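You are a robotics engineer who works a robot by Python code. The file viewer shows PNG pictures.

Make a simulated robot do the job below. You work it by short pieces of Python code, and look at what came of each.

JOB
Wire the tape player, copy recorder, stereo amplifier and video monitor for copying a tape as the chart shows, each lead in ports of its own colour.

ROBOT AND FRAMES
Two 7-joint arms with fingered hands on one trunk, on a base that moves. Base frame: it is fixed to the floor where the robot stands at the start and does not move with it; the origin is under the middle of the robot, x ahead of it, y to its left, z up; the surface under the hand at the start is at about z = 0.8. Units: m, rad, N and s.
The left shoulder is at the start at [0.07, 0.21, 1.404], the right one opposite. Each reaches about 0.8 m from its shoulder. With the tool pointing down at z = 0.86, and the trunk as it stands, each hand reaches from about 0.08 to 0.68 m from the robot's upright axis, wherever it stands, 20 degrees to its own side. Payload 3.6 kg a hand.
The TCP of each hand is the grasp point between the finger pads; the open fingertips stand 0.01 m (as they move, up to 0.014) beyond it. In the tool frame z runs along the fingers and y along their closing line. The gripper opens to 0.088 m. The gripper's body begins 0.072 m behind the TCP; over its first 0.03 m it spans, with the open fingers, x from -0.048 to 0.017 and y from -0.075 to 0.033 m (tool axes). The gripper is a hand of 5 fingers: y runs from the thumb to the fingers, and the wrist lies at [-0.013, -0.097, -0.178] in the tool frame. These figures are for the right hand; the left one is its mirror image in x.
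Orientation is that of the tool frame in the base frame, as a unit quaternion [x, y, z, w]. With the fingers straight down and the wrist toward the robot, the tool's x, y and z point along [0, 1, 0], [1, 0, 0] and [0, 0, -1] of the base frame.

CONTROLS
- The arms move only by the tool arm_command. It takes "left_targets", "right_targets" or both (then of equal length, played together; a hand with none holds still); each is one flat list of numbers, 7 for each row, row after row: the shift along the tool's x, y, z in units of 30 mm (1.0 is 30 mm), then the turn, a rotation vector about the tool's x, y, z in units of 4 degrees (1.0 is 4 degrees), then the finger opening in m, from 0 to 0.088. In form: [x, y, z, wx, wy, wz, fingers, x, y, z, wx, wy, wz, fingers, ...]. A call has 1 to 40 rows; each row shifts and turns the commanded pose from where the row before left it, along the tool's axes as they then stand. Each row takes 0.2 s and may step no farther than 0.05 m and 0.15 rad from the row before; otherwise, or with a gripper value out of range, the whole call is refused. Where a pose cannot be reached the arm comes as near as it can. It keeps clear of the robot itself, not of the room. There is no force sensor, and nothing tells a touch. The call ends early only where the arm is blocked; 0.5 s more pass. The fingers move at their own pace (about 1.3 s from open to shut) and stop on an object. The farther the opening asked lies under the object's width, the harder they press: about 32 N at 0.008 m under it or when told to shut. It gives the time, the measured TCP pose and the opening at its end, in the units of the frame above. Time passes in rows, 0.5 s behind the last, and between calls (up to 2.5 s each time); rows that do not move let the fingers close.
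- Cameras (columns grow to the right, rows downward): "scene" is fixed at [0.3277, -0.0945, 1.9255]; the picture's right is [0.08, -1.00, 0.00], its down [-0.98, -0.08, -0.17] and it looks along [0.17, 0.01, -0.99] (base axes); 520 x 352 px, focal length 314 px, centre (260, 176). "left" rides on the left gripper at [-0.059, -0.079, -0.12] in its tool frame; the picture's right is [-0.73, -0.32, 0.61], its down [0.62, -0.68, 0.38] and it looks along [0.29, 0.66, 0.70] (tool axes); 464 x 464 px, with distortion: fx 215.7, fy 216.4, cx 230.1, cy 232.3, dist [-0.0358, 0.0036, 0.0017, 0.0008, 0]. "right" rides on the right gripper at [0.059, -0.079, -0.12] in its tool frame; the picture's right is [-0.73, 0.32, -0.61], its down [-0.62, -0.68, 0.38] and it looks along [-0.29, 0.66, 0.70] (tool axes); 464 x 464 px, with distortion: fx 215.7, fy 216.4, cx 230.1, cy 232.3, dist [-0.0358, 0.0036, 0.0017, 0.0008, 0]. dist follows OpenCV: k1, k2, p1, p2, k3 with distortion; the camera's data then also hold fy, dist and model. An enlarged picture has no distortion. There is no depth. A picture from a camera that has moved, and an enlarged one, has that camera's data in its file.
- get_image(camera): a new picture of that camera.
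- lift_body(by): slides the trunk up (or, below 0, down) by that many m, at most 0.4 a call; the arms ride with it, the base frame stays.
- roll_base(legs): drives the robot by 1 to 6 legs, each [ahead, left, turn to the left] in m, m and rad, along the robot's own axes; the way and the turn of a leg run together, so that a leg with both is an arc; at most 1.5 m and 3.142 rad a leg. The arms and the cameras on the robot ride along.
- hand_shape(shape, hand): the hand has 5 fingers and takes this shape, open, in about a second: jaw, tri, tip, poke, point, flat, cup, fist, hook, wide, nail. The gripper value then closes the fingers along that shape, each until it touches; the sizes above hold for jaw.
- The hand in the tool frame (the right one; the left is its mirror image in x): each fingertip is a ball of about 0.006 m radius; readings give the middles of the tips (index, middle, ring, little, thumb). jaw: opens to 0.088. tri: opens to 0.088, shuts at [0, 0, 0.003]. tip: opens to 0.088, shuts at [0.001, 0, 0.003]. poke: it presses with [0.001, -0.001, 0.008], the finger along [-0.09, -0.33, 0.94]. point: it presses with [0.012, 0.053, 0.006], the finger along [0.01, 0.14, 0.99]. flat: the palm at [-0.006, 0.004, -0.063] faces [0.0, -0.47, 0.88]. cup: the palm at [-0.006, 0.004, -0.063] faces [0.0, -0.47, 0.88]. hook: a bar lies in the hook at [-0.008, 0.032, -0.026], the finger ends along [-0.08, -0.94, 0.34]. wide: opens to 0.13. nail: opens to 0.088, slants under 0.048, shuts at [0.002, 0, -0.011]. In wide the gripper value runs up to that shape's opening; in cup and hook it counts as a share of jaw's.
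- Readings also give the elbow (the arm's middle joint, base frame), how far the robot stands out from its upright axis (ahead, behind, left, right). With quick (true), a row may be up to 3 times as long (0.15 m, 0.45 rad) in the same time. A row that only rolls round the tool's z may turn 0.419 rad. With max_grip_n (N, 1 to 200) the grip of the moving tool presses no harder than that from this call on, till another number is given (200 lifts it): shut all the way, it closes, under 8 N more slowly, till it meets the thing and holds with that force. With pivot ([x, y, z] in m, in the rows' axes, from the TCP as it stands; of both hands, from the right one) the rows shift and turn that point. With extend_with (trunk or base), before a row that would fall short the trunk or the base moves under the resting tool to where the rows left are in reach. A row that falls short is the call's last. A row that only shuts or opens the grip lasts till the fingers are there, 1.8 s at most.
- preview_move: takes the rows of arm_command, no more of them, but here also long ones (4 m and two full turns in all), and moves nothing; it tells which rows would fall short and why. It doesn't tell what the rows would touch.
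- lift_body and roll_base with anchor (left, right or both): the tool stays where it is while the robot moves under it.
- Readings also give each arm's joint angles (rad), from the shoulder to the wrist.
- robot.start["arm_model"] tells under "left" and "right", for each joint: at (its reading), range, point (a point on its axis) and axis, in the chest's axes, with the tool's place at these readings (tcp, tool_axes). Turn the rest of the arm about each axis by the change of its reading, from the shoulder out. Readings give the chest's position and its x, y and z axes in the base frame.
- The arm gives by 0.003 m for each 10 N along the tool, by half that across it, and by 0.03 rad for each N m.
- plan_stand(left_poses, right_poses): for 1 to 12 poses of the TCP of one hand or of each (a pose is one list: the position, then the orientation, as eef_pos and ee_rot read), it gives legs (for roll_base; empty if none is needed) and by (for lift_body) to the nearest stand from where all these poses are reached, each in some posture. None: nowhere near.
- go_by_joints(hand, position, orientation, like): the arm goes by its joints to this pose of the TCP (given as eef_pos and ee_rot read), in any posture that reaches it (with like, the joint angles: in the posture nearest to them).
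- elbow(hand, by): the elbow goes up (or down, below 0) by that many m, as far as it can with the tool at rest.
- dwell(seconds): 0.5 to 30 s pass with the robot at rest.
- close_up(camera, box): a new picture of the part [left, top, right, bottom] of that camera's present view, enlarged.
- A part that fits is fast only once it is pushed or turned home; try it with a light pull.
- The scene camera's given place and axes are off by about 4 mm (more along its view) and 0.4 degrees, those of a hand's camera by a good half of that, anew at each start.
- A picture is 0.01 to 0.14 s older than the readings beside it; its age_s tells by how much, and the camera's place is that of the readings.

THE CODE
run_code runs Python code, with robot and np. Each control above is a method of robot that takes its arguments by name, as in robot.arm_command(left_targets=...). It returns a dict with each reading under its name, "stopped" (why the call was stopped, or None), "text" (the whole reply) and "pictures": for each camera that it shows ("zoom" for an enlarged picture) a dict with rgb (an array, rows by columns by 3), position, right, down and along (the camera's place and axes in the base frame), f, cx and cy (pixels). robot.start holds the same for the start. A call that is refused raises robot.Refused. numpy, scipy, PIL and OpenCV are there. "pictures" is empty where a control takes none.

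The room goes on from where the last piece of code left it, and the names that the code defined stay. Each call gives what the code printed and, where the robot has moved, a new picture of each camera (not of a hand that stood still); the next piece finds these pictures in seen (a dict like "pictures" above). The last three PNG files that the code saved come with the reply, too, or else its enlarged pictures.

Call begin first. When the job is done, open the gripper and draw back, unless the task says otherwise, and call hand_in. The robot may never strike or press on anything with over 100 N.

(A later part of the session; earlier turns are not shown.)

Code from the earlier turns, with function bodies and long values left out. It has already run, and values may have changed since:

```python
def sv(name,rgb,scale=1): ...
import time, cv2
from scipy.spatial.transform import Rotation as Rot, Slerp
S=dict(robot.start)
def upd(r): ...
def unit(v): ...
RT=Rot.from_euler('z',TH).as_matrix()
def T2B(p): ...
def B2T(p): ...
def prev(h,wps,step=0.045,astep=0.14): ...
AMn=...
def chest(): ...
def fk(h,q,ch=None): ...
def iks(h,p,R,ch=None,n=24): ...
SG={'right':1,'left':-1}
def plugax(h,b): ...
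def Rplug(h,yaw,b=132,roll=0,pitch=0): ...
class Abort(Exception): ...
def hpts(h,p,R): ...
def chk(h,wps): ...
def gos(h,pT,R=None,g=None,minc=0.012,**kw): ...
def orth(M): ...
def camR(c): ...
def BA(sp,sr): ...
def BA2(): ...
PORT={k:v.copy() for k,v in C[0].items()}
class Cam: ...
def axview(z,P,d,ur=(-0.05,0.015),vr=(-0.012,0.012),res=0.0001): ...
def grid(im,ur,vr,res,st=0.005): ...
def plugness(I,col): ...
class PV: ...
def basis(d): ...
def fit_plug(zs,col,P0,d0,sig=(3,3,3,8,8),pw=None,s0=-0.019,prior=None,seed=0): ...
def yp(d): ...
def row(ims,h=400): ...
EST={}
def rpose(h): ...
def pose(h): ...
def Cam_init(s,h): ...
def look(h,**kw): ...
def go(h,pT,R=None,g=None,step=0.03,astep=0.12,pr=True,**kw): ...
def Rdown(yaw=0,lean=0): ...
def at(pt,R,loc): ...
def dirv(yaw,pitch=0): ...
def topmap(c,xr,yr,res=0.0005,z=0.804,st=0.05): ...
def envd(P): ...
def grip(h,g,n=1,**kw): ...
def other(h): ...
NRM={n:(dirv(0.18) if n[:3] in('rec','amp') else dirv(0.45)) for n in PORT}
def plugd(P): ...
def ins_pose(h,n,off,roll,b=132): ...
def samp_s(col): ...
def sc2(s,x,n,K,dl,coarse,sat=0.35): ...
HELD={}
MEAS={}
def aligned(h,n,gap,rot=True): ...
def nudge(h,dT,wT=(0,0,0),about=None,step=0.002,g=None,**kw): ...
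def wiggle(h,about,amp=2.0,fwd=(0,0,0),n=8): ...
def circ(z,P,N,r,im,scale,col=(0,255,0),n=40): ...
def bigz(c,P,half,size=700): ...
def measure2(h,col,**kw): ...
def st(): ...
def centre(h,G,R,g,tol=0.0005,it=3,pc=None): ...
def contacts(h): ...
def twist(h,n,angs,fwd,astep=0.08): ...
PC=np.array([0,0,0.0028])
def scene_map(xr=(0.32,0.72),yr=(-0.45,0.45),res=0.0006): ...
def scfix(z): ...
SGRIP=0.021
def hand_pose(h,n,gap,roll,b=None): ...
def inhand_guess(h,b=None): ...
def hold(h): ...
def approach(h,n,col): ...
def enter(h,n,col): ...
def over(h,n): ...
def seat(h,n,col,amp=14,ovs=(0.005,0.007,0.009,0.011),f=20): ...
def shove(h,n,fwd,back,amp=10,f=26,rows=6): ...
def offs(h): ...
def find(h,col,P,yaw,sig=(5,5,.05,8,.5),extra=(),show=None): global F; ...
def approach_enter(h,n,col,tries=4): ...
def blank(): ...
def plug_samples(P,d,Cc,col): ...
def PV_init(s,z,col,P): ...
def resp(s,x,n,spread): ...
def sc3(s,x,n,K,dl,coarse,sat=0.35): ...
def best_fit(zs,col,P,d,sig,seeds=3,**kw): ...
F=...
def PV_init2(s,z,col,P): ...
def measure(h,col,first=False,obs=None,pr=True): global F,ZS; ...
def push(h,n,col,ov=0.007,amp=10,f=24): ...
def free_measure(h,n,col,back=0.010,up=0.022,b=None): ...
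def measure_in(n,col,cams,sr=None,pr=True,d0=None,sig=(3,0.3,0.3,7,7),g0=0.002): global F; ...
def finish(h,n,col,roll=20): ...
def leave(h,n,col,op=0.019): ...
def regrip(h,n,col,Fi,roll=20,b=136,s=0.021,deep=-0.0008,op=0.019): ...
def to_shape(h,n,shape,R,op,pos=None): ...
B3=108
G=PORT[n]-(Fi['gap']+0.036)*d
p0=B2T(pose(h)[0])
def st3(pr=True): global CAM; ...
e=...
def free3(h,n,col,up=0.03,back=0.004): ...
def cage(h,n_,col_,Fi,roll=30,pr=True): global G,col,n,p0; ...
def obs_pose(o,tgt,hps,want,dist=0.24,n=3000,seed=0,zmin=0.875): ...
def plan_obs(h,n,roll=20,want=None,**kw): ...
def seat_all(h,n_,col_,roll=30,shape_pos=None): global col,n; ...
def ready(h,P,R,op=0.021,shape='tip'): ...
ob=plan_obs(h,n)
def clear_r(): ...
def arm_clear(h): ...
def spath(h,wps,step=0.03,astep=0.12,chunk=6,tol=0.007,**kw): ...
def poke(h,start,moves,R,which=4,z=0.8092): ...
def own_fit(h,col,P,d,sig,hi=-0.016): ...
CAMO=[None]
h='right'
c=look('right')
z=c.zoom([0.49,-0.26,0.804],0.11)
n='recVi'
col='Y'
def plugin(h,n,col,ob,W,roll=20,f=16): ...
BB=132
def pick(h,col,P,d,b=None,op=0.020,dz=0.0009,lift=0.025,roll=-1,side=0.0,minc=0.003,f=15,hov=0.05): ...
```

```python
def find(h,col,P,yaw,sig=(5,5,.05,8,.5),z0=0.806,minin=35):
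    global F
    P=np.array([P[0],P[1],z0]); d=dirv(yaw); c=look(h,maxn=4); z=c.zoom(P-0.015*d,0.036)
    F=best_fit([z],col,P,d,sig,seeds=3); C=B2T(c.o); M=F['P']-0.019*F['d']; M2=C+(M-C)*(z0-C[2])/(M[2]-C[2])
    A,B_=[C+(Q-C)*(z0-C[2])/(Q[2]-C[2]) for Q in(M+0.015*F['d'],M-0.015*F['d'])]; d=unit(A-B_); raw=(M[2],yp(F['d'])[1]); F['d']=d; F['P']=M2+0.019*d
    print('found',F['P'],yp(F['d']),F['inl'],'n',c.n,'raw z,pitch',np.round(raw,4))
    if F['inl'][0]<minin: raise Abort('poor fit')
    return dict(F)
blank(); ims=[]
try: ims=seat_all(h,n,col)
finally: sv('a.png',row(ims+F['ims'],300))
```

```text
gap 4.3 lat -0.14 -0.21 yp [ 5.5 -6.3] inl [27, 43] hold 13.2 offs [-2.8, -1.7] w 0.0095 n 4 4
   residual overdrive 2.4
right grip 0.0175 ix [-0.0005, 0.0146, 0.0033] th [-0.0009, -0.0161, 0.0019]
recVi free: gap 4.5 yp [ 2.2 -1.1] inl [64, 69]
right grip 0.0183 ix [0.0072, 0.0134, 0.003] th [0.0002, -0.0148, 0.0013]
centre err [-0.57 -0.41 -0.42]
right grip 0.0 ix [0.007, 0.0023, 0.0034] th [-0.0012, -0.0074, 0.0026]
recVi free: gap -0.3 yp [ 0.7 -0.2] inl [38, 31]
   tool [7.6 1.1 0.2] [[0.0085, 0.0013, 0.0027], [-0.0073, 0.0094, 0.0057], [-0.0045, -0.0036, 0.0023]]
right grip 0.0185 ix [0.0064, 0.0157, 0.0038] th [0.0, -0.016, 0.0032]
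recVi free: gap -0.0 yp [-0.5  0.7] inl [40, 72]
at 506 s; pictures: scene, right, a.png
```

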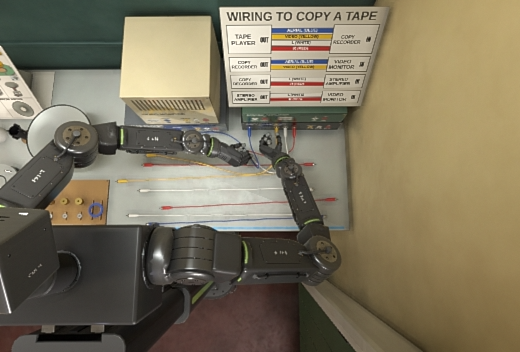

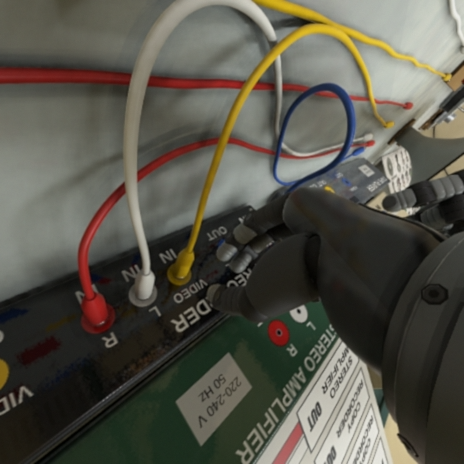

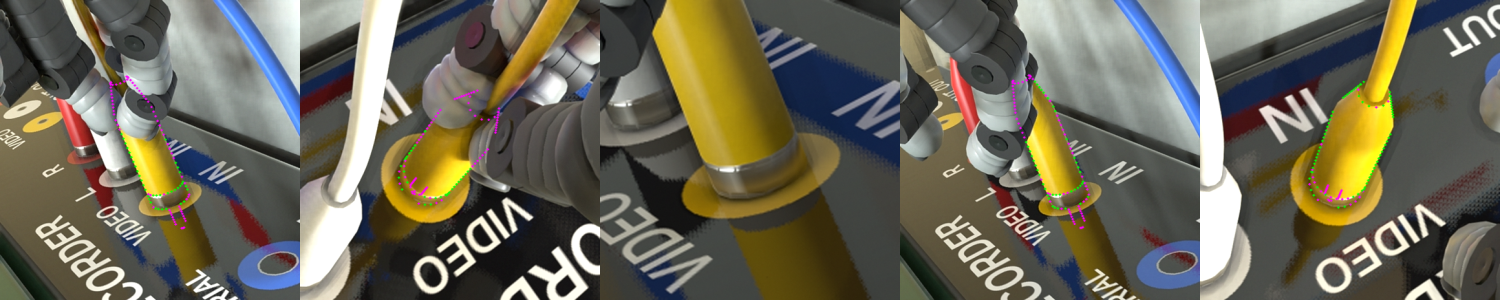

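```python
blank(); PC3=np.array([0.0006,0.0012,0.003])
gos('right',[0.58,-0.20,0.95],pr=False)
gos('right',[0.56,-0.22,0.97],Rplug('right',25,roll=15))
gos('left',[0.55,0.02,0.97],Rplug('left',-30,roll=15))
gos('left',[0.50,0.12,0.97],Rplug('left',20,roll=10))
print(prev('left',[(T2B([0.48,0.24,0.95]),Rplug('left',75),0.02)]))
gos('left',[0.48,0.24,0.95],Rplug('left',75),g=0.02)
c=look('left'); sv('a.png',topmap(c.img(),(0.42,0.70),(0.05,0.47),0.0005))
```

```text
right at [ 0.56 -0.22  0.97] q [-1.06  1.22  0.67  1.73 -0.9   1.    0.23] elb [ 0.2  -0.28  1.23]
left at [0.552 0.023 0.969] q [ 1.68 -0.23 -2.25  1.87  0.24 -0.7   0.53] elb [0.56 0.35 1.31]
left at [0.502 0.118 0.972] q [-0.09 -0.07 -1.2   2.08 -0.69 -1.41 -0.6 ] elb [0.25 0.39 0.99]
left hand would fall short: row 1, 2, 7, 8 (row 1: the arm would meet the robot's body; short by 0.014 m and 0.105 rad; no clear posture reaches the last pose from here; it does with the base -0.071 m ahead and -0.071 to the left; it does with the tool turned by [0.157, -0.157, -0.14] rad about the base axes; with extend_with the robot looks for a place from which the rows are in reach)
left fingertips at the last pose, as now bent (base frame): [[0.482, 0.275, 0.947], [0.453, 0.254, 0.981], [0.451, 0.258, 0.996], [0.45, 0.261, 1.007], [0.44, 0.283, 0.948]]
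Traceback (most recent call last):
  File "code79", line 8, in <module>
    gos('left',[0.48,0.24,0.95],Rplug('left',75),g=0.02)
    ~~~^^^^^^^^^^^^^^^^^^^^^^^^^^^^^^^^^^^^^^^^^^^^^^^^^
  File "code14", line 36, in gos
    return go(h,pT,R,g,**kw)
  File "code19", line 36, in go
    r=spath(h,[(p,R,g)],step,astep,**kw)
  File "code74", line 17, in spath
    if np.linalg.norm(p1-p)>tol or Rot.from_matrix(R1@R.T).magnitude()>0.04: raise Abort('fell short %s q %s | %s'%(B2T(p1-p),S[h+'_joint angles'],[l for l in r['text'].split('\n') if 'short' in l]))
                                                                             ^^^^^^^^^^^^^^^^^^^^^^^^^^^^^^^^^^^^^^^^^^^^^^^^^^^^^^^^^^^^^^^^^^^^^^^^^^^^^^^^^^^^^^^^^^^^^^^^^^^^^^^^^^^^^^^^^^^^^^^^^^
Abort: fell short [ 0.0154 -0.0794  0.0141] q [-0.094, -0.059, -1.201, 2.087, -0.705, -1.405, -0.585] | ["left hand out of reach, approached as far as the arm can: row 1 (row 1: the arm would meet the robot's body; short by 0.012 m and 0.105 rad)"]
at 517 s; pictures: scene, right, left
```

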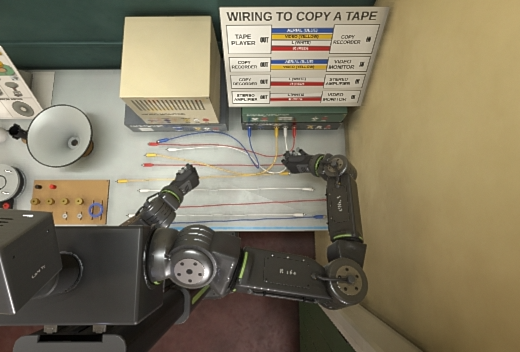

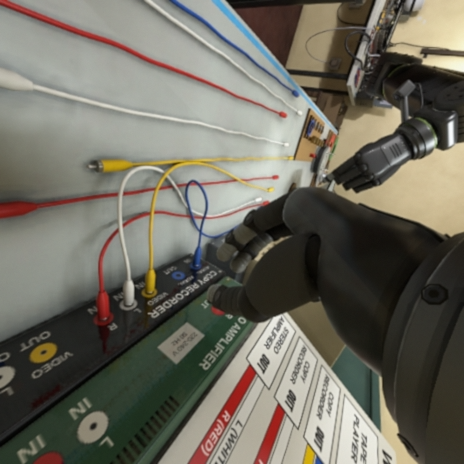

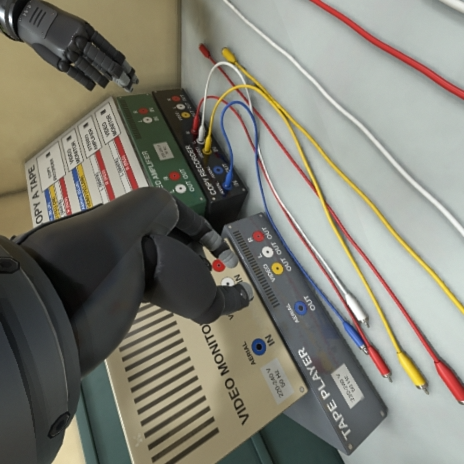

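```python
blank()
def chest_at(X,Y,hd,z=None):
    z=S['chest position'][2] if z is None else z
    return (T2B([X,Y,z]),RT@Rot.from_euler('z',hd,degrees=True).as_matrix())
def bodyclear(h,q,ch):
    _,_,pts,_=fk(h,q,ch); cp,cR=ch; s,e,w=[(pts[i]-cp)@cR for i in(1,3,5)]
    P=np.array([s+(e-s)*0.6,e,e+(w-e)*.33,e+(w-e)*.66,w]); r=np.array([.05,.068,.048,.048,.06])
    d=np.maximum(np.array([-.15,-.14,-.45])-P,P-np.array([.125,.14,.1])); return (np.linalg.norm(np.maximum(d,0),axis=1)+np.minimum(d.max(1),0)-r).min()
def quality(h,p,R,ch,n=10):
    best=-9;bq=None; m=AMn[h]
    for q in iks(h,p,R,ch,n):
        if abs(q[2])>2.4 or q[1]>1.9: continue
        v=min(np.minimum(q-m['lo'],m['hi']-q).min(),bodyclear(h,q,ch)*6,q[3]-0.4)
        if v>best: best,bq=v,q
    return best,bq
tests=[('pickA','left',T2B([.64,.22,.81]),Rplug('left',100)),('pickY','left',T2B([.59,.29,.81]),Rplug('left',80)),('hover','left',T2B([.58,.25,.9]),Rplug('left',80)),('pick6','left',T2B([.495,.37,.81]),Rplug('left',92)),('pick8','left',T2B([.40,.21,.81]),Rplug('left',92)),
 ('insR','left')+hand_pose('left','tapR',0,20,b=132),('insA','left')+hand_pose('left','tapA',0,20,b=132),('cageR','left',T2B(PORT['tapR']-[.04,0,0]),Rplug('left',0,b=108,roll=30)),('obs','right',T2B([.58,.05,.91]),Rplug('right',55,roll=5,pitch=-8))]
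print([t[0] for t in tests])
for X,Y,hd in[(.2,.226,0),(.2,.12,0),(.17,.14,20),(.2,.12,25),(.2,.05,25),(.17,.1,35),(.22,.02,35)]:
    ch=chest_at(X,Y,hd); sh=B2T(ch[0]+ch[1]@[0.067,-0.211,0])
    print((X,Y,hd),[round(float(quality(t[1],t[2],t[3],ch)[0]),2) for t in tests],'frame',round(np.hypot(sh[0]-.085,sh[1]+.337),3),'wall',round(sh[1]+.465,3))
```

```text
['pickA', 'pickY', 'hover', 'pick6', 'pick8', 'insR', 'insA', 'cageR', 'obs']
(0.2, 0.226, 0) [-9.0, -0.25, -0.65, -0.34, -9.0, 0.23, 0.48, 0.15, 0.67] frame 0.396 wall 0.48
(0.2, 0.12, 0) [-0.44, 0.05, -0.32, -0.05, -0.8, 0.47, 0.54, -0.11, 0.65] frame 0.306 wall 0.374
(0.17, 0.14, 20) [-9.0, -0.07, -0.41, -0.21, -0.75, 0.11, 0.44, -0.14, 0.56] frame 0.373 wall 0.43
(0.2, 0.12, 25) [-9.0, 0.05, -0.29, 0.01, -0.81, -0.16, 0.44, -0.02, 0.43] frame 0.396 wall 0.422
(0.2, 0.05, 25) [-0.27, 0.13, 0.01, 0.15, -0.65, 0.28, 0.53, 0.27, 0.4] frame 0.347 wall 0.352
(0.17, 0.1, 35) [-9.0, 0.04, -0.18, 0.06, -0.66, -9.0, 0.24, -0.15, 0.45] frame 0.4 wall 0.431
(0.22, 0.02, 35) [-0.24, 0.2, 0.07, 0.23, -0.57, 0.21, 0.51, 0.19, 0.29] frame 0.382 wall 0.351
at 517 s; pictures: none, as the robot has not moved
```

```python
def ik_free(h,p,R,q,ch,it=40):
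    q=q.copy()
    for k in range(it):
        p1,R1,pts,axs=fk(h,q,ch); e=np.r_[p-p1,0.3*Rot.from_matrix(R@R1.T).as_rotvec()]; J=np.vstack([np.cross(axs,p1-pts).T,0.3*axs.T])
        if np.linalg.norm(e)<3e-4: return q,J
        dq=J.T@np.linalg.solve(J@J.T+1e-4*np.eye(6),e); q=q+dq*min(1,0.5/np.abs(dq).max())
    return None,None
def wrap(a): return (a+np.pi)%(2*np.pi)-np.pi
def family(h,p,R,ch,steps=22):
    q,J=ik_free(h,p,R,np.array([0.2,0.5,-0.5,1.7,0.1,-0.8,0.0]),ch); out=[]
    if q is None or q[3]<0: return out
    for sg in(1,-1):
        qq,JJ=q.copy(),J; pv=None
        for k in range(steps):
            out.append(qq.copy()); nv=np.linalg.svd(JJ)[2][-1]
            nv=nv*(sg*np.sign(nv[2]) if pv is None else np.sign(nv@pv)); pv=nv
            qq,JJ=ik_free(h,p,R,qq+0.25*nv,ch,it=5)
            if qq is None: break
    res=[]
    for q in out:
        a=q.copy(); a[[4,6]]=wrap(a[[4,6]]); b=a.copy(); b[4]=wrap(a[4]+np.pi); b[6]=wrap(a[6]+np.pi); b[5]=-a[5]; res+=[a,b]
    return res
def quality(h,p,R,ch):
    m=AMn[h]; best=(-9,None)
    for q in family(h,p,R,ch):
        v=min(np.minimum(q-m['lo'],m['hi']-q).min(),q[3]-0.4)
        if v>best[0]: v=min(v,bodyclear(h,q,ch)*6)
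        if v>best[0]: best=(v,q)
    return best
t=time.time()
def mk_tests(b): return [('pickA','left',T2B([.64,.22,.81]),Rplug('left',100,b=b)),('pickW','left',T2B([.61,.19,.81]),Rplug('left',88,b=b)),('pickY','left',T2B([.59,.29,.81]),Rplug('left',80,b=b)),('hover','left',T2B([.59,.25,.87]),Rplug('left',80,b=b)),('pick6','left',T2B([.495,.37,.81]),Rplug('left',92,b=b)),('pick8','left',T2B([.40,.21,.81]),Rplug('left',92,b=b))]+tests[5:]
print([t_[0] for t_ in mk_tests(132)])
for X,Y,hd,z in[(.2,.226,0,1.40),(.2,.14,0,1.40),(.15,.14,0,1.40),(.15,.14,0,1.33),(.17,.14,20,1.40),(.2,.08,20,1.40),(.2,.08,20,1.33),(.12,.08,20,1.33)]:
    ch=chest_at(X,Y,hd,z); sh=B2T(ch[0]+ch[1]@[0.067,-0.211,0])
    print((X,Y,hd,z),[round(float(quality(t_[1],t_[2],t_[3],ch)[0]),2) for t_ in mk_tests(132)],'frame',round(np.hypot(sh[0]-.085,sh[1]+.337),3))
ch=chest(); print('right A',[round(float(quality('right',T2B(P),Rplug('right',y,b=36,roll=r_),ch)[0]),2) for P,y,r_ in[([.64,.22,.81],100,0),([.61,.19,.81],88,0),([.495,.37,.81],92,0),([.40,.21,.81],92,0),([.34,.26,.81],92,0),([.66,.045,.841],0,20),([.66,.18,.841],0,20),([.66,.19,.93],0,20)]])
print(time.time()-t)
```

```text
['pickA', 'pickW', 'pickY', 'hover', 'pick6', 'pick8', 'insR', 'insA', 'cageR', 'obs']
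(0.2, 0.226, 0, 1.4) [-9.0, -9.0, -0.06, -0.13, -0.16, -0.31, -0.04, 0.34, -9.0, 0.64] frame 0.396
(0.2, 0.14, 0, 1.4) [-9.0, -0.04, 0.08, -0.05, -0.04, -0.29, 0.23, 0.53, 0.1, 0.81] frame 0.322
(0.15, 0.14, 0, 1.4) [-9.0, -9.0, 0.16, 0.01, 0.09, -0.25, 0.19, 0.5, 0.07, 0.7] frame 0.297
(0.15, 0.14, 0, 1.33) [0.01, -0.04, 0.09, -0.01, 0.03, -0.28, 0.37, 0.63, 0.3, 0.78] frame 0.297
(0.17, 0.14, 20, 1.4) [-9.0, -9.0, 0.01, 0.01, 0.06, -0.29, -9.0, 0.22, -9.0, 0.87] frame 0.373
(0.2, 0.08, 20, 1.4) [-9.0, -9.0, 0.16, 0.09, 0.16, -0.31, 0.1, 0.38, 0.01, 0.82] frame 0.348
(0.2, 0.08, 20, 1.33) [-0.02, -0.03, 0.17, 0.05, 0.08, -0.5, 0.25, 0.52, 0.21, 0.56] frame 0.348
(0.12, 0.08, 20, 1.33) [-9.0, -9.0, 0.2, 0.08, 0.2, -0.26, 0.11, 0.42, 0.13, 0.8] frame 0.296
right A [0.72, 0.75, 0.11, -0.41, -0.71, 0.11, 0.1, 0.14]
5.0905821323394775
at 517 s; pictures: none, as the robot has not moved
```

```python
for b in(148,156,180):
  for X,Y,hd,z in[(.2,.226,0,1.30),(.2,.226,0,1.36),(.19,.15,0,1.36),(.18,.14,15,1.35),(.12,.22,0,1.33)]:
    ch=chest_at(X,Y,hd,z)
    print(b,(X,Y,hd,z),[round(float(quality(t_[1],t_[2],t_[3],ch)[0]),2) for t_ in mk_tests(b)])
c=look('left'); z=c.zoom([0.6,0.24,0.804],0.09); sv('a.png',topmap(z,(0.52,0.70),(0.10,0.38),0.0003,st=0.02))
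```

```text
148 (0.2, 0.226, 0, 1.3) [0.01, -0.03, -0.03, 0.01, -0.18, -0.47, 0.21, 0.51, 0.14, 0.68]
148 (0.2, 0.226, 0, 1.36) [0.04, 0.03, 0.03, -0.0, -0.11, -0.47, 0.1, 0.42, 0.0, 0.68]
148 (0.19, 0.15, 0, 1.36) [0.07, 0.03, 0.18, 0.03, 0.1, -0.41, 0.3, 0.59, 0.2, 0.79]
148 (0.18, 0.14, 15, 1.35) [0.08, 0.1, 0.21, 0.06, 0.13, -0.41, 0.11, 0.42, 0.08, 0.75]
148 (0.12, 0.22, 0, 1.33) [-9.0, 0.1, 0.13, 0.07, 0.03, -0.11, 0.07, 0.46, 0.05, 0.55]
156 (0.2, 0.226, 0, 1.3) [0.05, 0.05, -0.0, 0.02, -0.13, -0.48, 0.21, 0.51, 0.14, 0.68]
156 (0.2, 0.226, 0, 1.36) [0.12, 0.12, 0.12, 0.01, -0.05, -0.48, 0.1, 0.42, 0.0, 0.68]
156 (0.19, 0.15, 0, 1.36) [0.11, 0.1, 0.26, 0.09, 0.16, -0.42, 0.3, 0.59, 0.2, 0.79]
156 (0.18, 0.14, 15, 1.35) [0.18, 0.18, 0.29, 0.14, 0.2, -0.37, 0.11, 0.42, 0.08, 0.75]
156 (0.12, 0.22, 0, 1.33) [0.16, 0.18, 0.2, 0.15, 0.11, -0.1, 0.07, 0.46, 0.05, 0.55]
180 (0.2, 0.226, 0, 1.3) [0.2, 0.24, 0.3, 0.2, 0.08, -0.49, 0.21, 0.51, 0.14, 0.68]
180 (0.2, 0.226, 0, 1.36) [0.27, 0.32, 0.45, 0.25, 0.08, -0.49, 0.1, 0.42, 0.0, 0.68]
180 (0.19, 0.15, 0, 1.36) [0.33, 0.36, 0.59, 0.37, 0.37, -0.43, 0.3, 0.59, 0.2, 0.79]
180 (0.18, 0.14, 15, 1.35) [0.38, 0.38, 0.61, 0.48, 0.55, -0.28, 0.11, 0.42, 0.08, 0.75]
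180 (0.12, 0.22, 0, 1.33) [0.4, 0.42, 0.53, 0.41, 0.39, -0.03, 0.07, 0.46, 0.05, 0.55]
at 517 s; pictures: a.png
```

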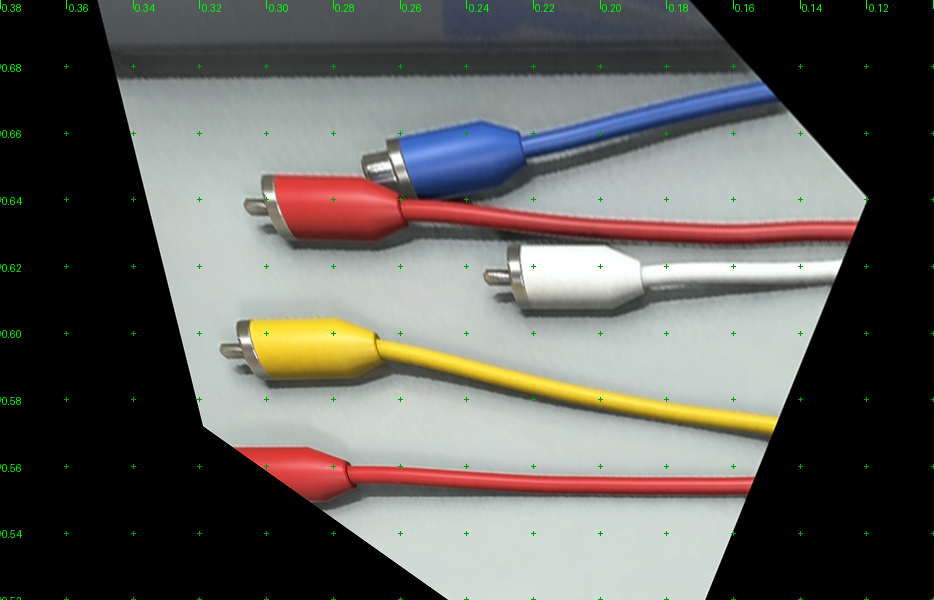

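```python
blank()
T3=[('vA',T2B([.64,.24,.81]),Rplug('left',100,b=180)),('vW',T2B([.61,.2,.81]),Rplug('left',88,b=180)),('v45',T2B([.53,.22,.81]),Rplug('left',45,b=180)),('f60',T2B([.53,.22,.81]),Rplug('left',60)),('f45',T2B([.53,.22,.81]),Rplug('left',45)),('f45h',T2B([.53,.22,.88]),Rplug('left',45)),('f30',T2B([.53,.22,.81]),Rplug('left',30)),('mid',T2B([.56,.12,.88]),Rplug('left',10,roll=15)),('insR',)+hand_pose('left','tapR',0,20,b=132),('cageR',T2B(PORT['tapR']-[.04,0,0]),Rplug('left',0,b=108,roll=30)),('shapeR',T2B(PORT['tapR']+[-.085,0,.06]),Rplug('left',0,b=108,roll=30))]
print([t_[0] for t_ in T3])
for X,Y,hd,z in[(.2,.226,0,1.30),(.14,.15,0,1.30),(.12,.12,0,1.30),(.15,.10,0,1.30),(.14,.14,-12,1.30),(.14,.14,10,1.30)]:
    ch=chest_at(X,Y,hd,z); sh=B2T(ch[0]+ch[1]@[0.067,-0.211,0])
    print((X,Y,hd,z),[round(float(quality('left',t_[1],t_[2],ch)[0]),2) for t_ in T3],round(quality('right',tests[-1][2],tests[-1][3],ch)[0],2),'frame',round(np.hypot(sh[0]-.085,sh[1]+.337),3))
```

```text
['vA', 'vW', 'v45', 'f60', 'f45', 'f45h', 'f30', 'mid', 'insR', 'cageR', 'shapeR']
(0.2, 0.226, 0, 1.3) [0.2, 0.24, 0.51, -0.16, -0.07, -0.11, -0.06, 0.14, 0.21, 0.14, 0.15] 0.68 frame 0.396
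(0.14, 0.15, 0, 1.3) [0.36, 0.4, 0.7, 0.05, 0.19, 0.11, 0.3, 0.31, 0.39, 0.34, 0.32] 0.73 frame 0.302
(0.12, 0.12, 0, 1.3) [0.45, 0.45, 0.74, 0.11, 0.26, 0.21, 0.42, 0.38, 0.45, 0.39, 0.39] 0.76 frame 0.266
(0.15, 0.1, 0, 1.3) [0.39, 0.42, 0.65, 0.09, 0.19, 0.15, 0.24, 0.35, 0.5, 0.44, 0.39] 0.83 frame 0.262
(0.14, 0.14, -12, 1.3) [0.3, 0.33, 0.57, 0.01, 0.12, 0.1, 0.14, 0.29, 0.56, 0.45, 0.34] 0.67 frame 0.268
(0.14, 0.14, 10, 1.3) [0.43, 0.45, 0.7, 0.06, 0.26, 0.17, 0.38, 0.37, 0.24, 0.22, 0.33] 0.77 frame 0.322
at 517 s; pictures: none, as the robot has not moved
```

```python
blank()
gos('left',[0.54,0.30,0.97],Rplug('left',30,b=160,roll=0))
gos('right',[0.60,-0.03,0.97],Rplug('right',45,roll=10))
e=B2T(S['right_elbow'])+[-0.06,-0.075,0]; dcl=np.hypot(max(e[0]-.085,0),max(e[1]+.335,0)); print('elbow after',e,dcl)
if dcl>0.12 and e[1]>-0.37:
    r=upd(robot.roll_base(legs=[[-0.06,-0.075,0]])); EST.clear(); print(B2T([*S['robot x, y, heading'][:2],0]),B2T(pose('right')[0]),B2T(S['right_elbow']),arm_clear('right'),arm_clear('left'))
```

```text
Traceback (most recent call last):
  File "code84", line 3, in <module>
    gos('left',[0.54,0.30,0.97],Rplug('left',30,b=160,roll=0))
    ~~~^^^^^^^^^^^^^^^^^^^^^^^^^^^^^^^^^^^^^^^^^^^^^^^^^^^^^^^
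  File "code14", line 36, in gos
    return go(h,pT,R,g,**kw)
  File "code19", line 36, in go
    r=spath(h,[(p,R,g)],step,astep,**kw)
  File "code74", line 17, in spath
    if np.linalg.norm(p1-p)>tol or Rot.from_matrix(R1@R.T).magnitude()>0.04: raise Abort('fell short %s q %s | %s'%(B2T(p1-p),S[h+'_joint angles'],[l for l in r['text'].split('\n') if 'short' in l]))
                                                                             ^^^^^^^^^^^^^^^^^^^^^^^^^^^^^^^^^^^^^^^^^^^^^^^^^^^^^^^^^^^^^^^^^^^^^^^^^^^^^^^^^^^^^^^^^^^^^^^^^^^^^^^^^^^^^^^^^^^^^^^^^^
Abort: fell short [-0.004  -0.0118 -0.0025] q [-0.387, -0.122, -0.49, 2.452, -0.12, -1.412, -0.979] | ["left hand out of reach, approached as far as the arm can: row 6 (row 6: the arm would meet the robot's body; short by 0.016 m and 0.052 rad)"]
at 518 s; pictures: scene, left
```

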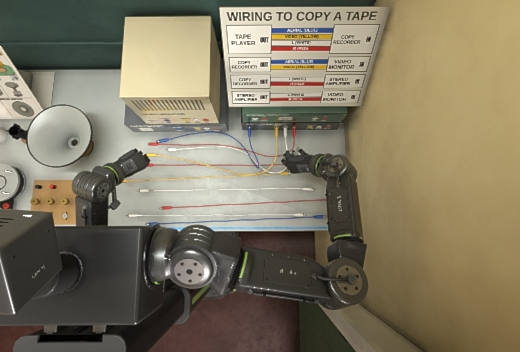

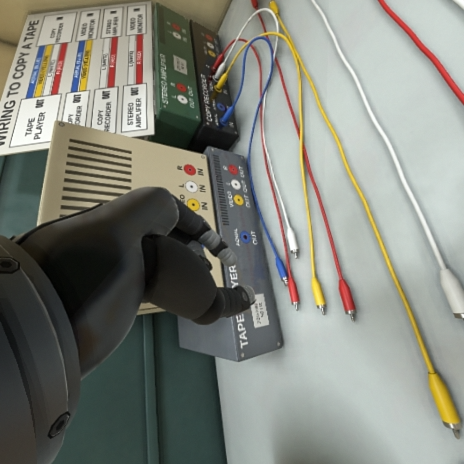

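```python
blank(); EST.clear()
gos('right',[0.60,-0.03,0.97],Rplug('right',45,roll=10))
e=B2T(S['right_elbow'])+[-0.06,-0.075,0]; dcl=np.hypot(max(e[0]-.085,0),max(e[1]+.335,0)); print('elbow after',e,dcl)
if dcl>0.12 and e[1]>-0.37:
    r=upd(robot.roll_base(legs=[[-0.06,-0.075,0]])); EST.clear(); print(B2T([*S['robot x, y, heading'][:2],0]),B2T(pose('right')[0]),B2T(S['right_elbow']),arm_clear('right'),arm_clear('left'))
    gos('left',[0.57,0.25,0.93],Rplug('left',40,b=165))
    gos('left',[0.585,0.27,0.90],Rplug('left',80,b=179.9),g=0.02)
```

```text
right at [ 0.599 -0.03   0.971] q [-0.03  1.22 -0.32  1.92 -1.15  1.03  0.55] elb [ 0.29 -0.27  1.18]
elbow after [ 0.2344 -0.3452  1.1837] 0.14939264423864507
[0.1377 0.152  0.    ] [ 0.5382 -0.1089  0.9713] [ 0.2315 -0.3475  1.183 ] (0.04465052246474517, 'wall') (0.21758089020934168, 'horn')
Traceback (most recent call last):
  File "code85", line 7, in <module>
    gos('left',[0.57,0.25,0.93],Rplug('left',40,b=165))
    ~~~^^^^^^^^^^^^^^^^^^^^^^^^^^^^^^^^^^^^^^^^^^^^^^^^
  File "code14", line 36, in gos
    return go(h,pT,R,g,**kw)
  File "code19", line 36, in go
    r=spath(h,[(p,R,g)],step,astep,**kw)
  File "code74", line 17, in spath
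    if np.linalg.norm(p1-p)>tol or Rot.from_matrix(R1@R.T).magnitude()>0.04: raise Abort('fell short %s q %s | %s'%(B2T(p1-p),S[h+'_joint angles'],[l for l in r['text'].split('\n') if 'short' in l]))
                                                                             ^^^^^^^^^^^^^^^^^^^^^^^^^^^^^^^^^^^^^^^^^^^^^^^^^^^^^^^^^^^^^^^^^^^^^^^^^^^^^^^^^^^^^^^^^^^^^^^^^^^^^^^^^^^^^^^^^^^^^^^^^^
Abort: fell short [-0.0884 -0.0572  0.0344] q [-0.37, -0.14, -0.443, 2.424, -0.093, -1.408, -0.984] | ["left hand out of reach, approached as far as the arm can: row 1 (row 1: the arm would meet the robot's body; short by 0.013 m and 0.035 rad)"]
at 524 s; pictures: scene, right, left
```

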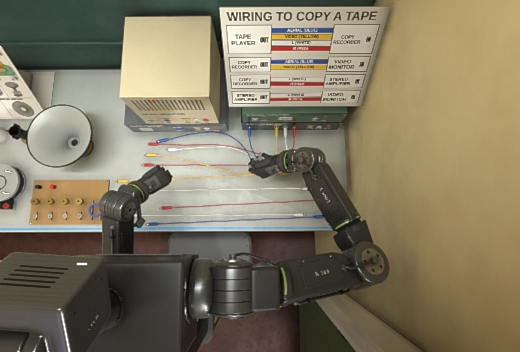

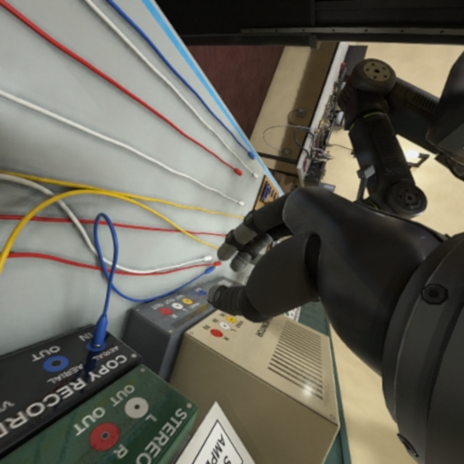

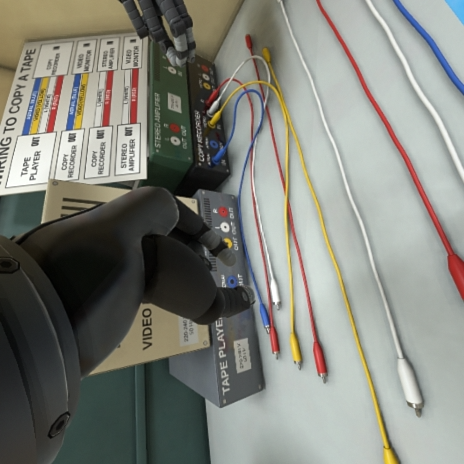

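```python
blank(); EST.clear()
r=upd(robot.elbow(hand='left',by=0.12)); print(S['left_joint angles'],B2T(S['left_elbow']),[l for l in r['text'].split('\n') if 'elbow' in l and 'right_' not in l])
p,R=pose('left')
print(prev('left',[(T2B([0.55,0.23,0.93]),R,0.02),(T2B([0.57,0.25,0.92]),Rplug('left',40,b=170),0.02),(T2B([0.585,0.27,0.90]),Rplug('left',80,b=179.9),0.02)]))
```

```text
[-0.37, -0.14, -0.443, 2.424, -0.093, -1.407, -0.984] [0.1241 0.3049 1.0072] ['left_elbow: [0.0995, 0.3138, 1.0072]']
every row is in reach
left fingertips at the last pose, as now bent (base frame): [[0.577, 0.314, 0.896], [0.559, 0.322, 0.938], [0.557, 0.337, 0.946], [0.557, 0.347, 0.951], [0.545, 0.317, 0.897]]
at 524 s; pictures: scene
```

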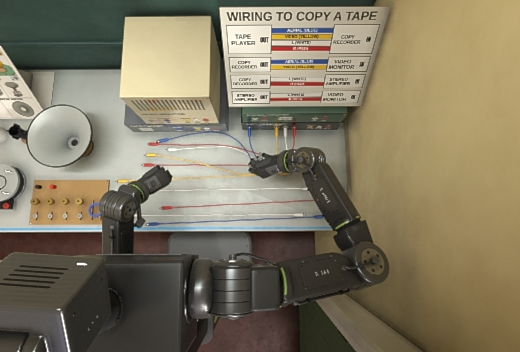

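```python
def relocate(h,col,Fp,dest,yaw,via=(),op=0.019,side=0.0,zc=0.035):
    pick(h,col,Fp['P'],Fp['d'],b=179.9,op=op,dz=0.0007,roll=0,side=side,f=12,lift=zc)
    R=Rplug(h,yaw,b=179.9); W=[(T2B(p),Rplug(h,y,b=179.9),0) for p,y in via]+[(T2B(at([*dest,0.807+zc],R,PC)),R,0)]
    c=chk(h,W)
    if c[0]<0.004: raise Abort('clearance %s'%(c,))
    spath(h,W,step=0.025); look(h,maxn=4); go(h,at([*dest,0.8085],R,PC),R,step=0.008,pr=False); w=S[h+'_gripper_width']
    grip(h,0.022); nudge(h,[0,0,0.06],step=0.015); HELD.pop(h,None); print('laid down, had',w)
    return np.array([*dest,0.806])+SGRIP*dirv(yaw)
blank(); h='left'; col='Y'
spath('left',[(T2B([0.55,0.23,0.93]),R,0.02),(T2B([0.57,0.25,0.92]),Rplug('left',40,b=170),0.02),(T2B([0.585,0.27,0.90]),Rplug('left',80,b=179.9),0.02)])
try:
    Fp=find(h,col,[0.596,0.307],84); im0=F['ims'][0]
    Pn=relocate(h,col,Fp,(0.529,0.215),32)
    gos(h,[0.52,0.20,0.89],Rplug(h,36,b=BB))
    Fp=find(h,col,Pn,42,sig=(6,6,.05,12,.5))
finally: sv('a.png',row([im0]+F['ims'],400))
```

```text
found [0.5921 0.3031 0.806 ] [91.4  0. ] [83] n 4 raw z,pitch [ 0.806 -0.9  ]
pick err [-0.4  0.2  1.5] n 1 inl [44] thumb x -0.0015
left grip 0.0116 ix [-0.0017, 0.0106, 0.0032] th [-0.0003, -0.0102, 0.0021]
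left grip 0.0097 ix [-0.0007, 0.0093, 0.003] th [0.0001, -0.0093, 0.0025]
lifted w 0.0097 offs [1.4, 2.1] inl [33] dx [-0.3 -0.7 -1.7 -6.8  2.9]
left grip 0.0239 ix [-0.0014, 0.012, 0.0007] th [-0.0009, -0.0092, 0.0001]
laid down, had 0.0094
left at [0.52 0.2  0.89] q [-0.04  0.4  -0.98  2.08 -0.62 -1.1  -0.05] elb [0.21 0.46 1.  ]
found [0.5463 0.2311 0.806 ] [42.6  0. ] [82] n 4 raw z,pitch [ 0.806 -0.3  ]
at 543 s; pictures: scene, left, a.png
```

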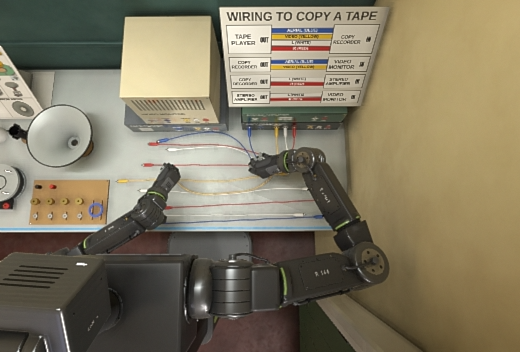

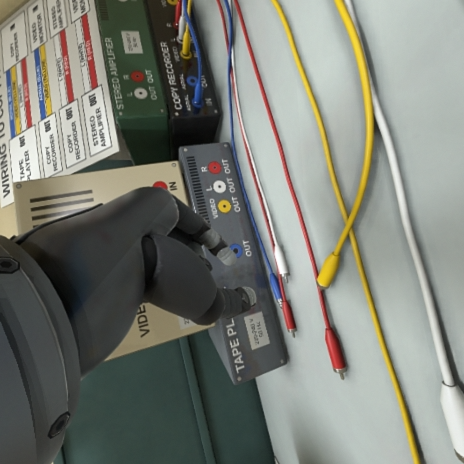

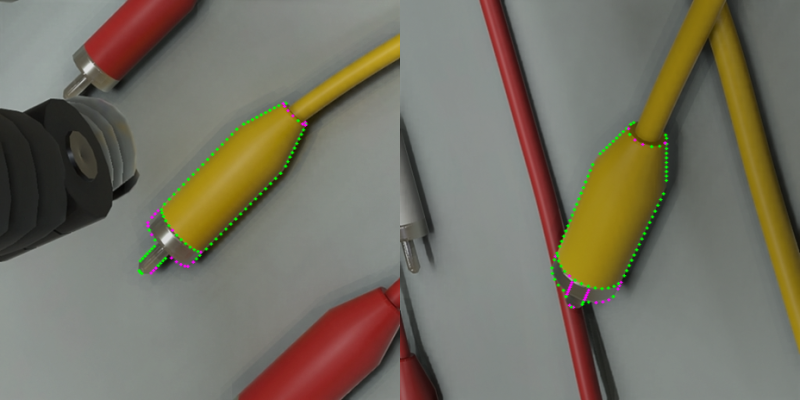

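```python
blank(); ims=[]; n='tapV'
try:
    gos('right',[0.55,-0.09,0.97],pr=False); upd(robot.hand_shape(shape='tip',hand='right')); grip('right',0.025)
    ob=plan_obs(h,n); gos('right',B2T(ob[1])+[0,-0.02,0.02],ob[2])
    ims=pick(h,col,Fp['P'],Fp['d'])
    plugin(h,n,col,ob,[([0.55,0.17,0.87],25,8),([0.59,0.11,0.865],0,20)])
    approach_enter(h,n,col)
finally: sv('a.png',row(ims+F['ims'],380))
```

```text
right grip 0.0252 ix [0.0019, 0.0181, 0.0025] th [0.0005, -0.0188, 0.0022]
obs [0.613 0.012 0.942] [ 41.3    4.69 -23.55   0.28 141.11 237.78] [ 0.37  0.87 -0.31]
right at [ 0.614 -0.01   0.961] q [ 0.12  0.78 -0.39  1.7  -1.12  0.98  0.26] elb [ 0.26 -0.27  1.08]
pick err [-0.2 -0.5 -0.2] n 4 inl [41] thumb x -0.0017
left grip 0.0125 ix [-0.0012, 0.01, 0.0032] th [0.0002, -0.0087, 0.0017]
left grip 0.0086 ix [-0.0017, 0.0094, 0.0027] th [-0.0004, -0.008, 0.0018]
lifted w 0.0077 offs [0.6, 1.1] inl [36] dx [ 0.2 -0.2 -1.2  3.4  1.2]
w 0.0064 q [0.483, 0.239, -1.18, 1.564, 0.051, -0.899, -0.705]
gap 31.3 lat -1.37 3.66 yp [-2.   1.3] inl [34, 35] hold 20.1 offs [0.0, 1.9] w 0.0081 n 4 4
gap 13.2 lat -0.26 -0.41 yp [0.3 0.3] inl [35, 33] hold 20.1 offs [0.1, 1.9] w 0.0082 n 4 4
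gap 6.8 lat 0.09 0.05 yp [2.3 1.9] inl [31, 34] hold 19.4 offs [0.4, 1.0] w 0.0064 n 4 4
at 561 s; pictures: scene, right, left, a.png
```

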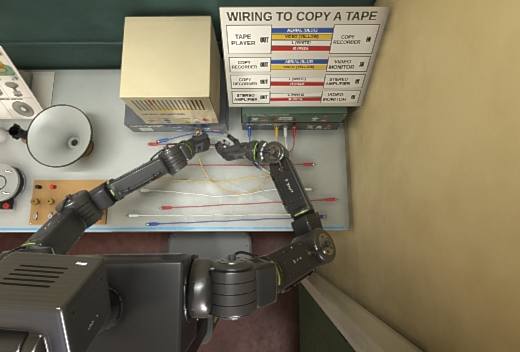

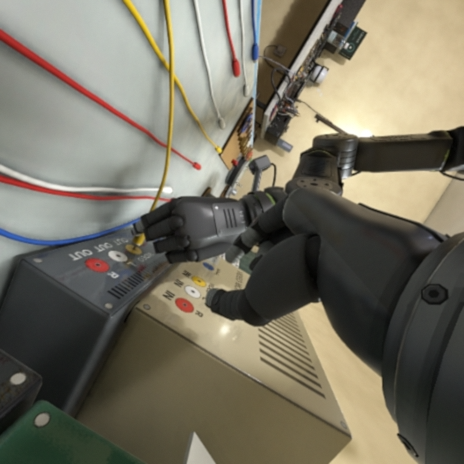

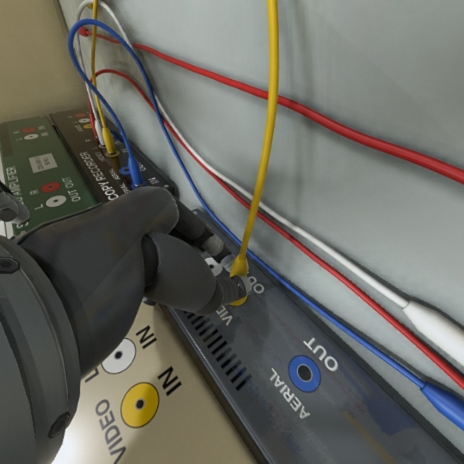

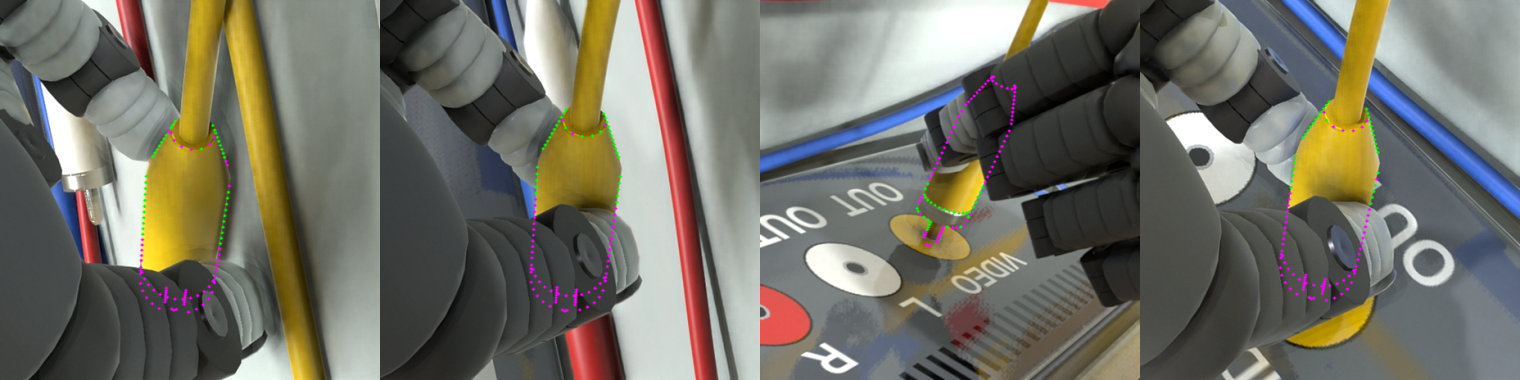

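```python
def cage(h,n_,col_,Fi,roll=30,pr=True):
    global n,col,p0,G
    n,col=n_,col_; R3=Rplug(h,yp(NRM[n])[0],b=B3,roll=roll); up3=-B2T(R3@plugax(h,B3)[1]); pc=PC3*[SG[h],1,1]
    d=unit(Fi['d']+NRM[n]); G=PORT[n]-(Fi['gap']+0.036)*d
    gos(h,at(G+0.03*up3,R3,pc),R3,g=0.018,pr=False,minc=0.004); centre(h,G,R3,0.018,pc=pc,tol=0.0008)
    grip(h,0.0,max_grip_n=10); p0=B2T(look(h,maxn=4).tool()[0]); fw=max(Fi['gap'],0)+0.010; cmd=fw
    shove(h,n,fw,0.0,amp=8,f=14); st3()
    for k in range(3):
        e=(F['d']-NRM[n])*0.036; e[0]=0; ok=F['inl'][0]>=18 and F['inl'][1]>=10
        if not ok or (F['gap']<0.0003 and np.linalg.norm(e)<0.002): break
        if np.linalg.norm(e)>0.001: nudge(h,np.clip(e*0.9,-0.003,0.003),step=0.002)
        ovd=cmd-(B2T(pose(h)[0])-p0)@NRM[n]; fw=np.clip(0.010+0.001*k-ovd,0,0.006); shove(h,n,fw,0.0,amp=10,f=16); cmd+=fw; st3()
    ims=list(F['ims']); ovd=cmd-(B2T(pose(h)[0])-p0)@NRM[n]
    nudge(h,-(ovd-0.001)*NRM[n],step=0.004); grip(h,0.018); c,o=free3(h,n,col)
    return ims+[bigz(o,PORT[n]-[0.003,0,0],0.012)[1]]
blank(); ims=[]
try: ims=seat_all(h,n,col)
finally: sv('a.png',row(ims+F['ims'],300))
```

```text
gap 3.9 lat 0.09 0.01 yp [ 2.3 -0.3] inl [19, 37] hold 16.3 offs [0.2, 1.0] w 0.0072 n 4 4
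   residual overdrive 2.7
left grip 0.0191 ix [-0.0011, 0.0151, 0.0035] th [0.0005, -0.0153, 0.0023]
tapV free: gap 3.7 yp [1.7 1.3] inl [55, 74]
left grip 0.0167 ix [-0.0064, 0.0153, 0.0029] th [0.0, -0.0161, 0.003]
centre err [ 0.42 -0.1   0.61]
left grip 0.0 ix [-0.0073, 0.0062, 0.0044] th [0.0002, -0.006, 0.0026]
tapV free: gap 2.4 yp [0.2 3.5] inl [31, 31]
   tool [12.1  0.4 -0.1] [[-0.0077, 0.0065, 0.0038], [0.0104, -0.0014, 0.0021], [0.0024, -0.0017, 0.0013]]
tapV free: gap 0.2 yp [1.  3.1] inl [34, 33]
   tool [16.1 -0.1  1.9] [[-0.0105, 0.0058, 0.0043], [0.0085, -0.0001, 0.0011], [-0.0004, -0.0004, 0.0014]]
left grip 0.0178 ix [-0.0077, 0.0156, 0.0028] th [-0.0001, -0.0172, 0.003]
tapV free: gap 0.3 yp [0.6 2.7] inl [30, 77]
at 584 s; pictures: scene, left, a.png
```

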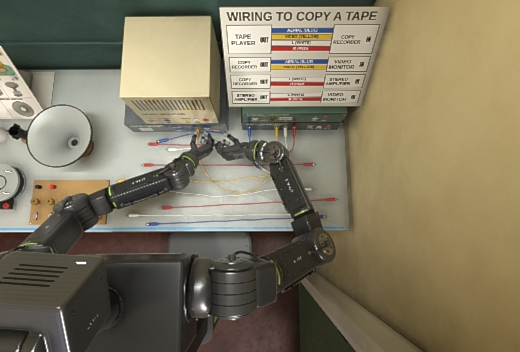

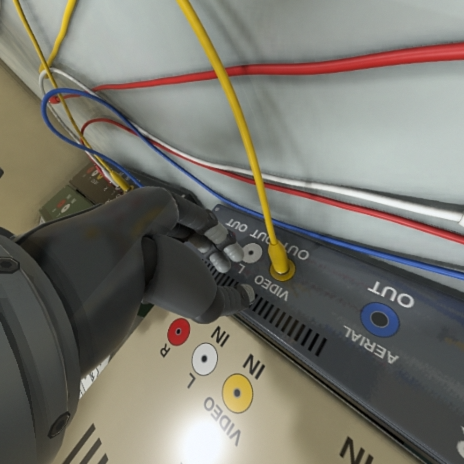

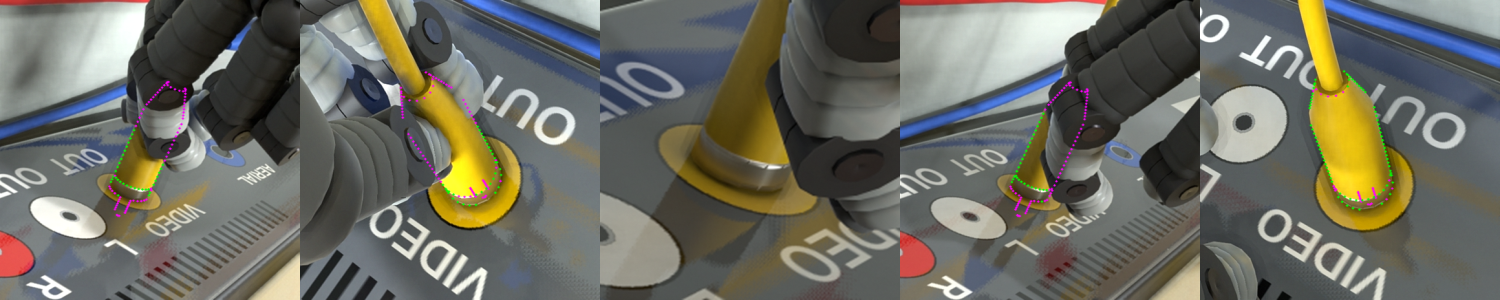

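```python
PC3=np.array([0.0,0.0012,0.003])
def cage(h,n_,col_,Fi,roll=30,pr=True):
    global n,col,p0,G
    n,col=n_,col_; R3=Rplug(h,yp(NRM[n])[0],b=B3,roll=roll); up3=-B2T(R3@plugax(h,B3)[1]); pc=PC3*[SG[h],1,1]
    for att in range(3):
        d=unit(2*Fi['d']+NRM[n]); G=PORT[n]-(Fi['gap']+0.0358)*d
        if att==0: gos(h,at(G+0.03*up3,R3,pc),R3,g=0.018,pr=False,minc=0.004)
        centre(h,G,R3,0.018,pc=pc,tol=0.0005,it=4)
        grip(h,0.0,max_grip_n=10); p0=B2T(look(h,maxn=4).tool()[0]); cmd=0; done=False
        e=(d-NRM[n])*0.036; e[0]=0; nudge(h,0.7*e)
        for k,ov in enumerate((0.0065,0.009,0.011,0.012)):
            g0=max(Fi['gap'] if k==0 else F['gap'],0); ovd=cmd-(B2T(pose(h)[0])-p0)@NRM[n]; fw=np.clip(g0+ov-ovd,0,0.013 if k==0 else 0.006)
            shove(h,n,fw,0.0,amp=4,f=17); cmd+=fw; st3(); adv=(B2T(CAM[0].tool()[0])-p0)@NRM[n]; EST[h]=CAM[0].tool()
            e=(F['d']-NRM[n])*0.036; e[0]=0
            if adv-(Fi['gap']-F['gap'])>0.007: print('   slipped past the cone'); break
            if F['inl'][0]<15 or F['inl'][1]<8: break
            if F['gap']<0.00025 and np.linalg.norm(e)<0.0016: break
            if np.linalg.norm(e)>0.0008: nudge(h,np.clip(e*0.9,-0.0025,0.0025),step=0.002); look(h,maxn=4)
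        ims=list(F['ims']); ovd=cmd-(B2T(pose(h)[0])-p0)@NRM[n]
        nudge(h,-(ovd-0.001)*NRM[n],step=0.004); grip(h,0.018); c,o=free3(h,n,col); Fi=dict(F)
        if Fi['gap']<0.00045: break
        if Fi['gap']>0.007: raise Abort('came out')
    return ims+[bigz(o,PORT[n]-[0.003,0,0],0.012)[1]]
blank(); ims=[]
try: ims=cage(h,n,col,dict(F))
finally: sv('a.png',row(ims,330))
```

```text
centre err [-0.18 -0.1  -0.16]
left grip 0.0 ix [-0.0073, 0.0045, 0.0036] th [0.0005, -0.0065, 0.003]
tapV free: gap 0.2 yp [2.6 1.3] inl [43, 41]
   tool [ 0.6 -1.7  1.7] [[-0.0078, 0.0018, 0.0014], [0.0057, 0.0088, 0.0054], [0.0, -0.0041, 0.0018]]
left grip 0.0198 ix [-0.0063, 0.0156, 0.0035] th [0.0006, -0.0164, 0.0018]
tapV free: gap 0.2 yp [2.4 0.8] inl [47, 76]
at 595 s; pictures: scene, left, a.png
```

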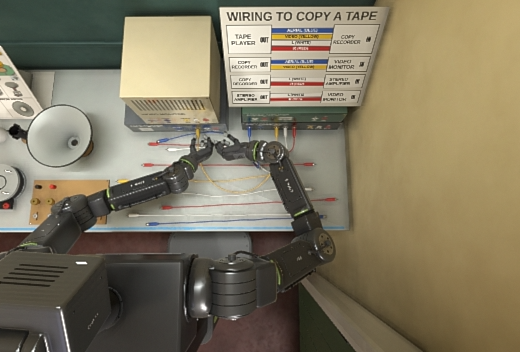

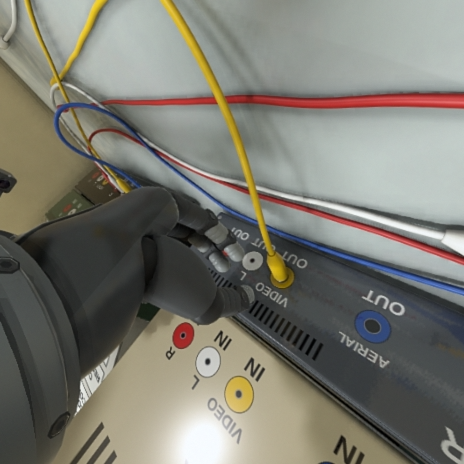

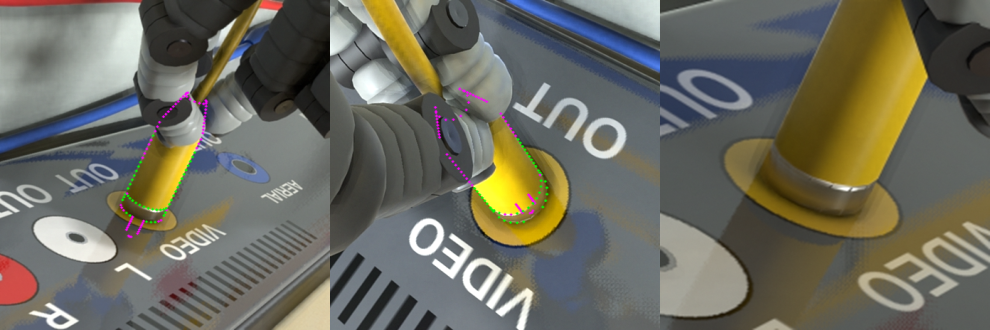

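```python
blank()
gos('right',B2T(pose('right')[0])+[-0.02,-0.05,0.02],pr=False)
gos(h,B2T(pose(h)[0])+[-0.03,0.0,0.05],pr=False)
ready(h,[0.58,0.17,0.94],Rplug(h,20,b=150,roll=10))
gos(h,[0.58,0.19,0.89],Rplug(h,80,b=179.9))
c=look(h); z=c.zoom([0.62,0.24,0.804],0.07); sv('a.png',topmap(z,(0.57,0.69),(0.14,0.33),0.00025,z=0.805,st=0.02))
```

```text
left grip 0.0228 ix [-0.0001, 0.0161, 0.0032] th [0.0, -0.0166, 0.0021]
left at [0.579 0.192 0.891] q [ 0.13  0.2  -0.67  1.94 -0.09 -1.35  0.54] elb [0.27 0.41 1.  ]
at 606 s; pictures: scene, right, left, a.png
```

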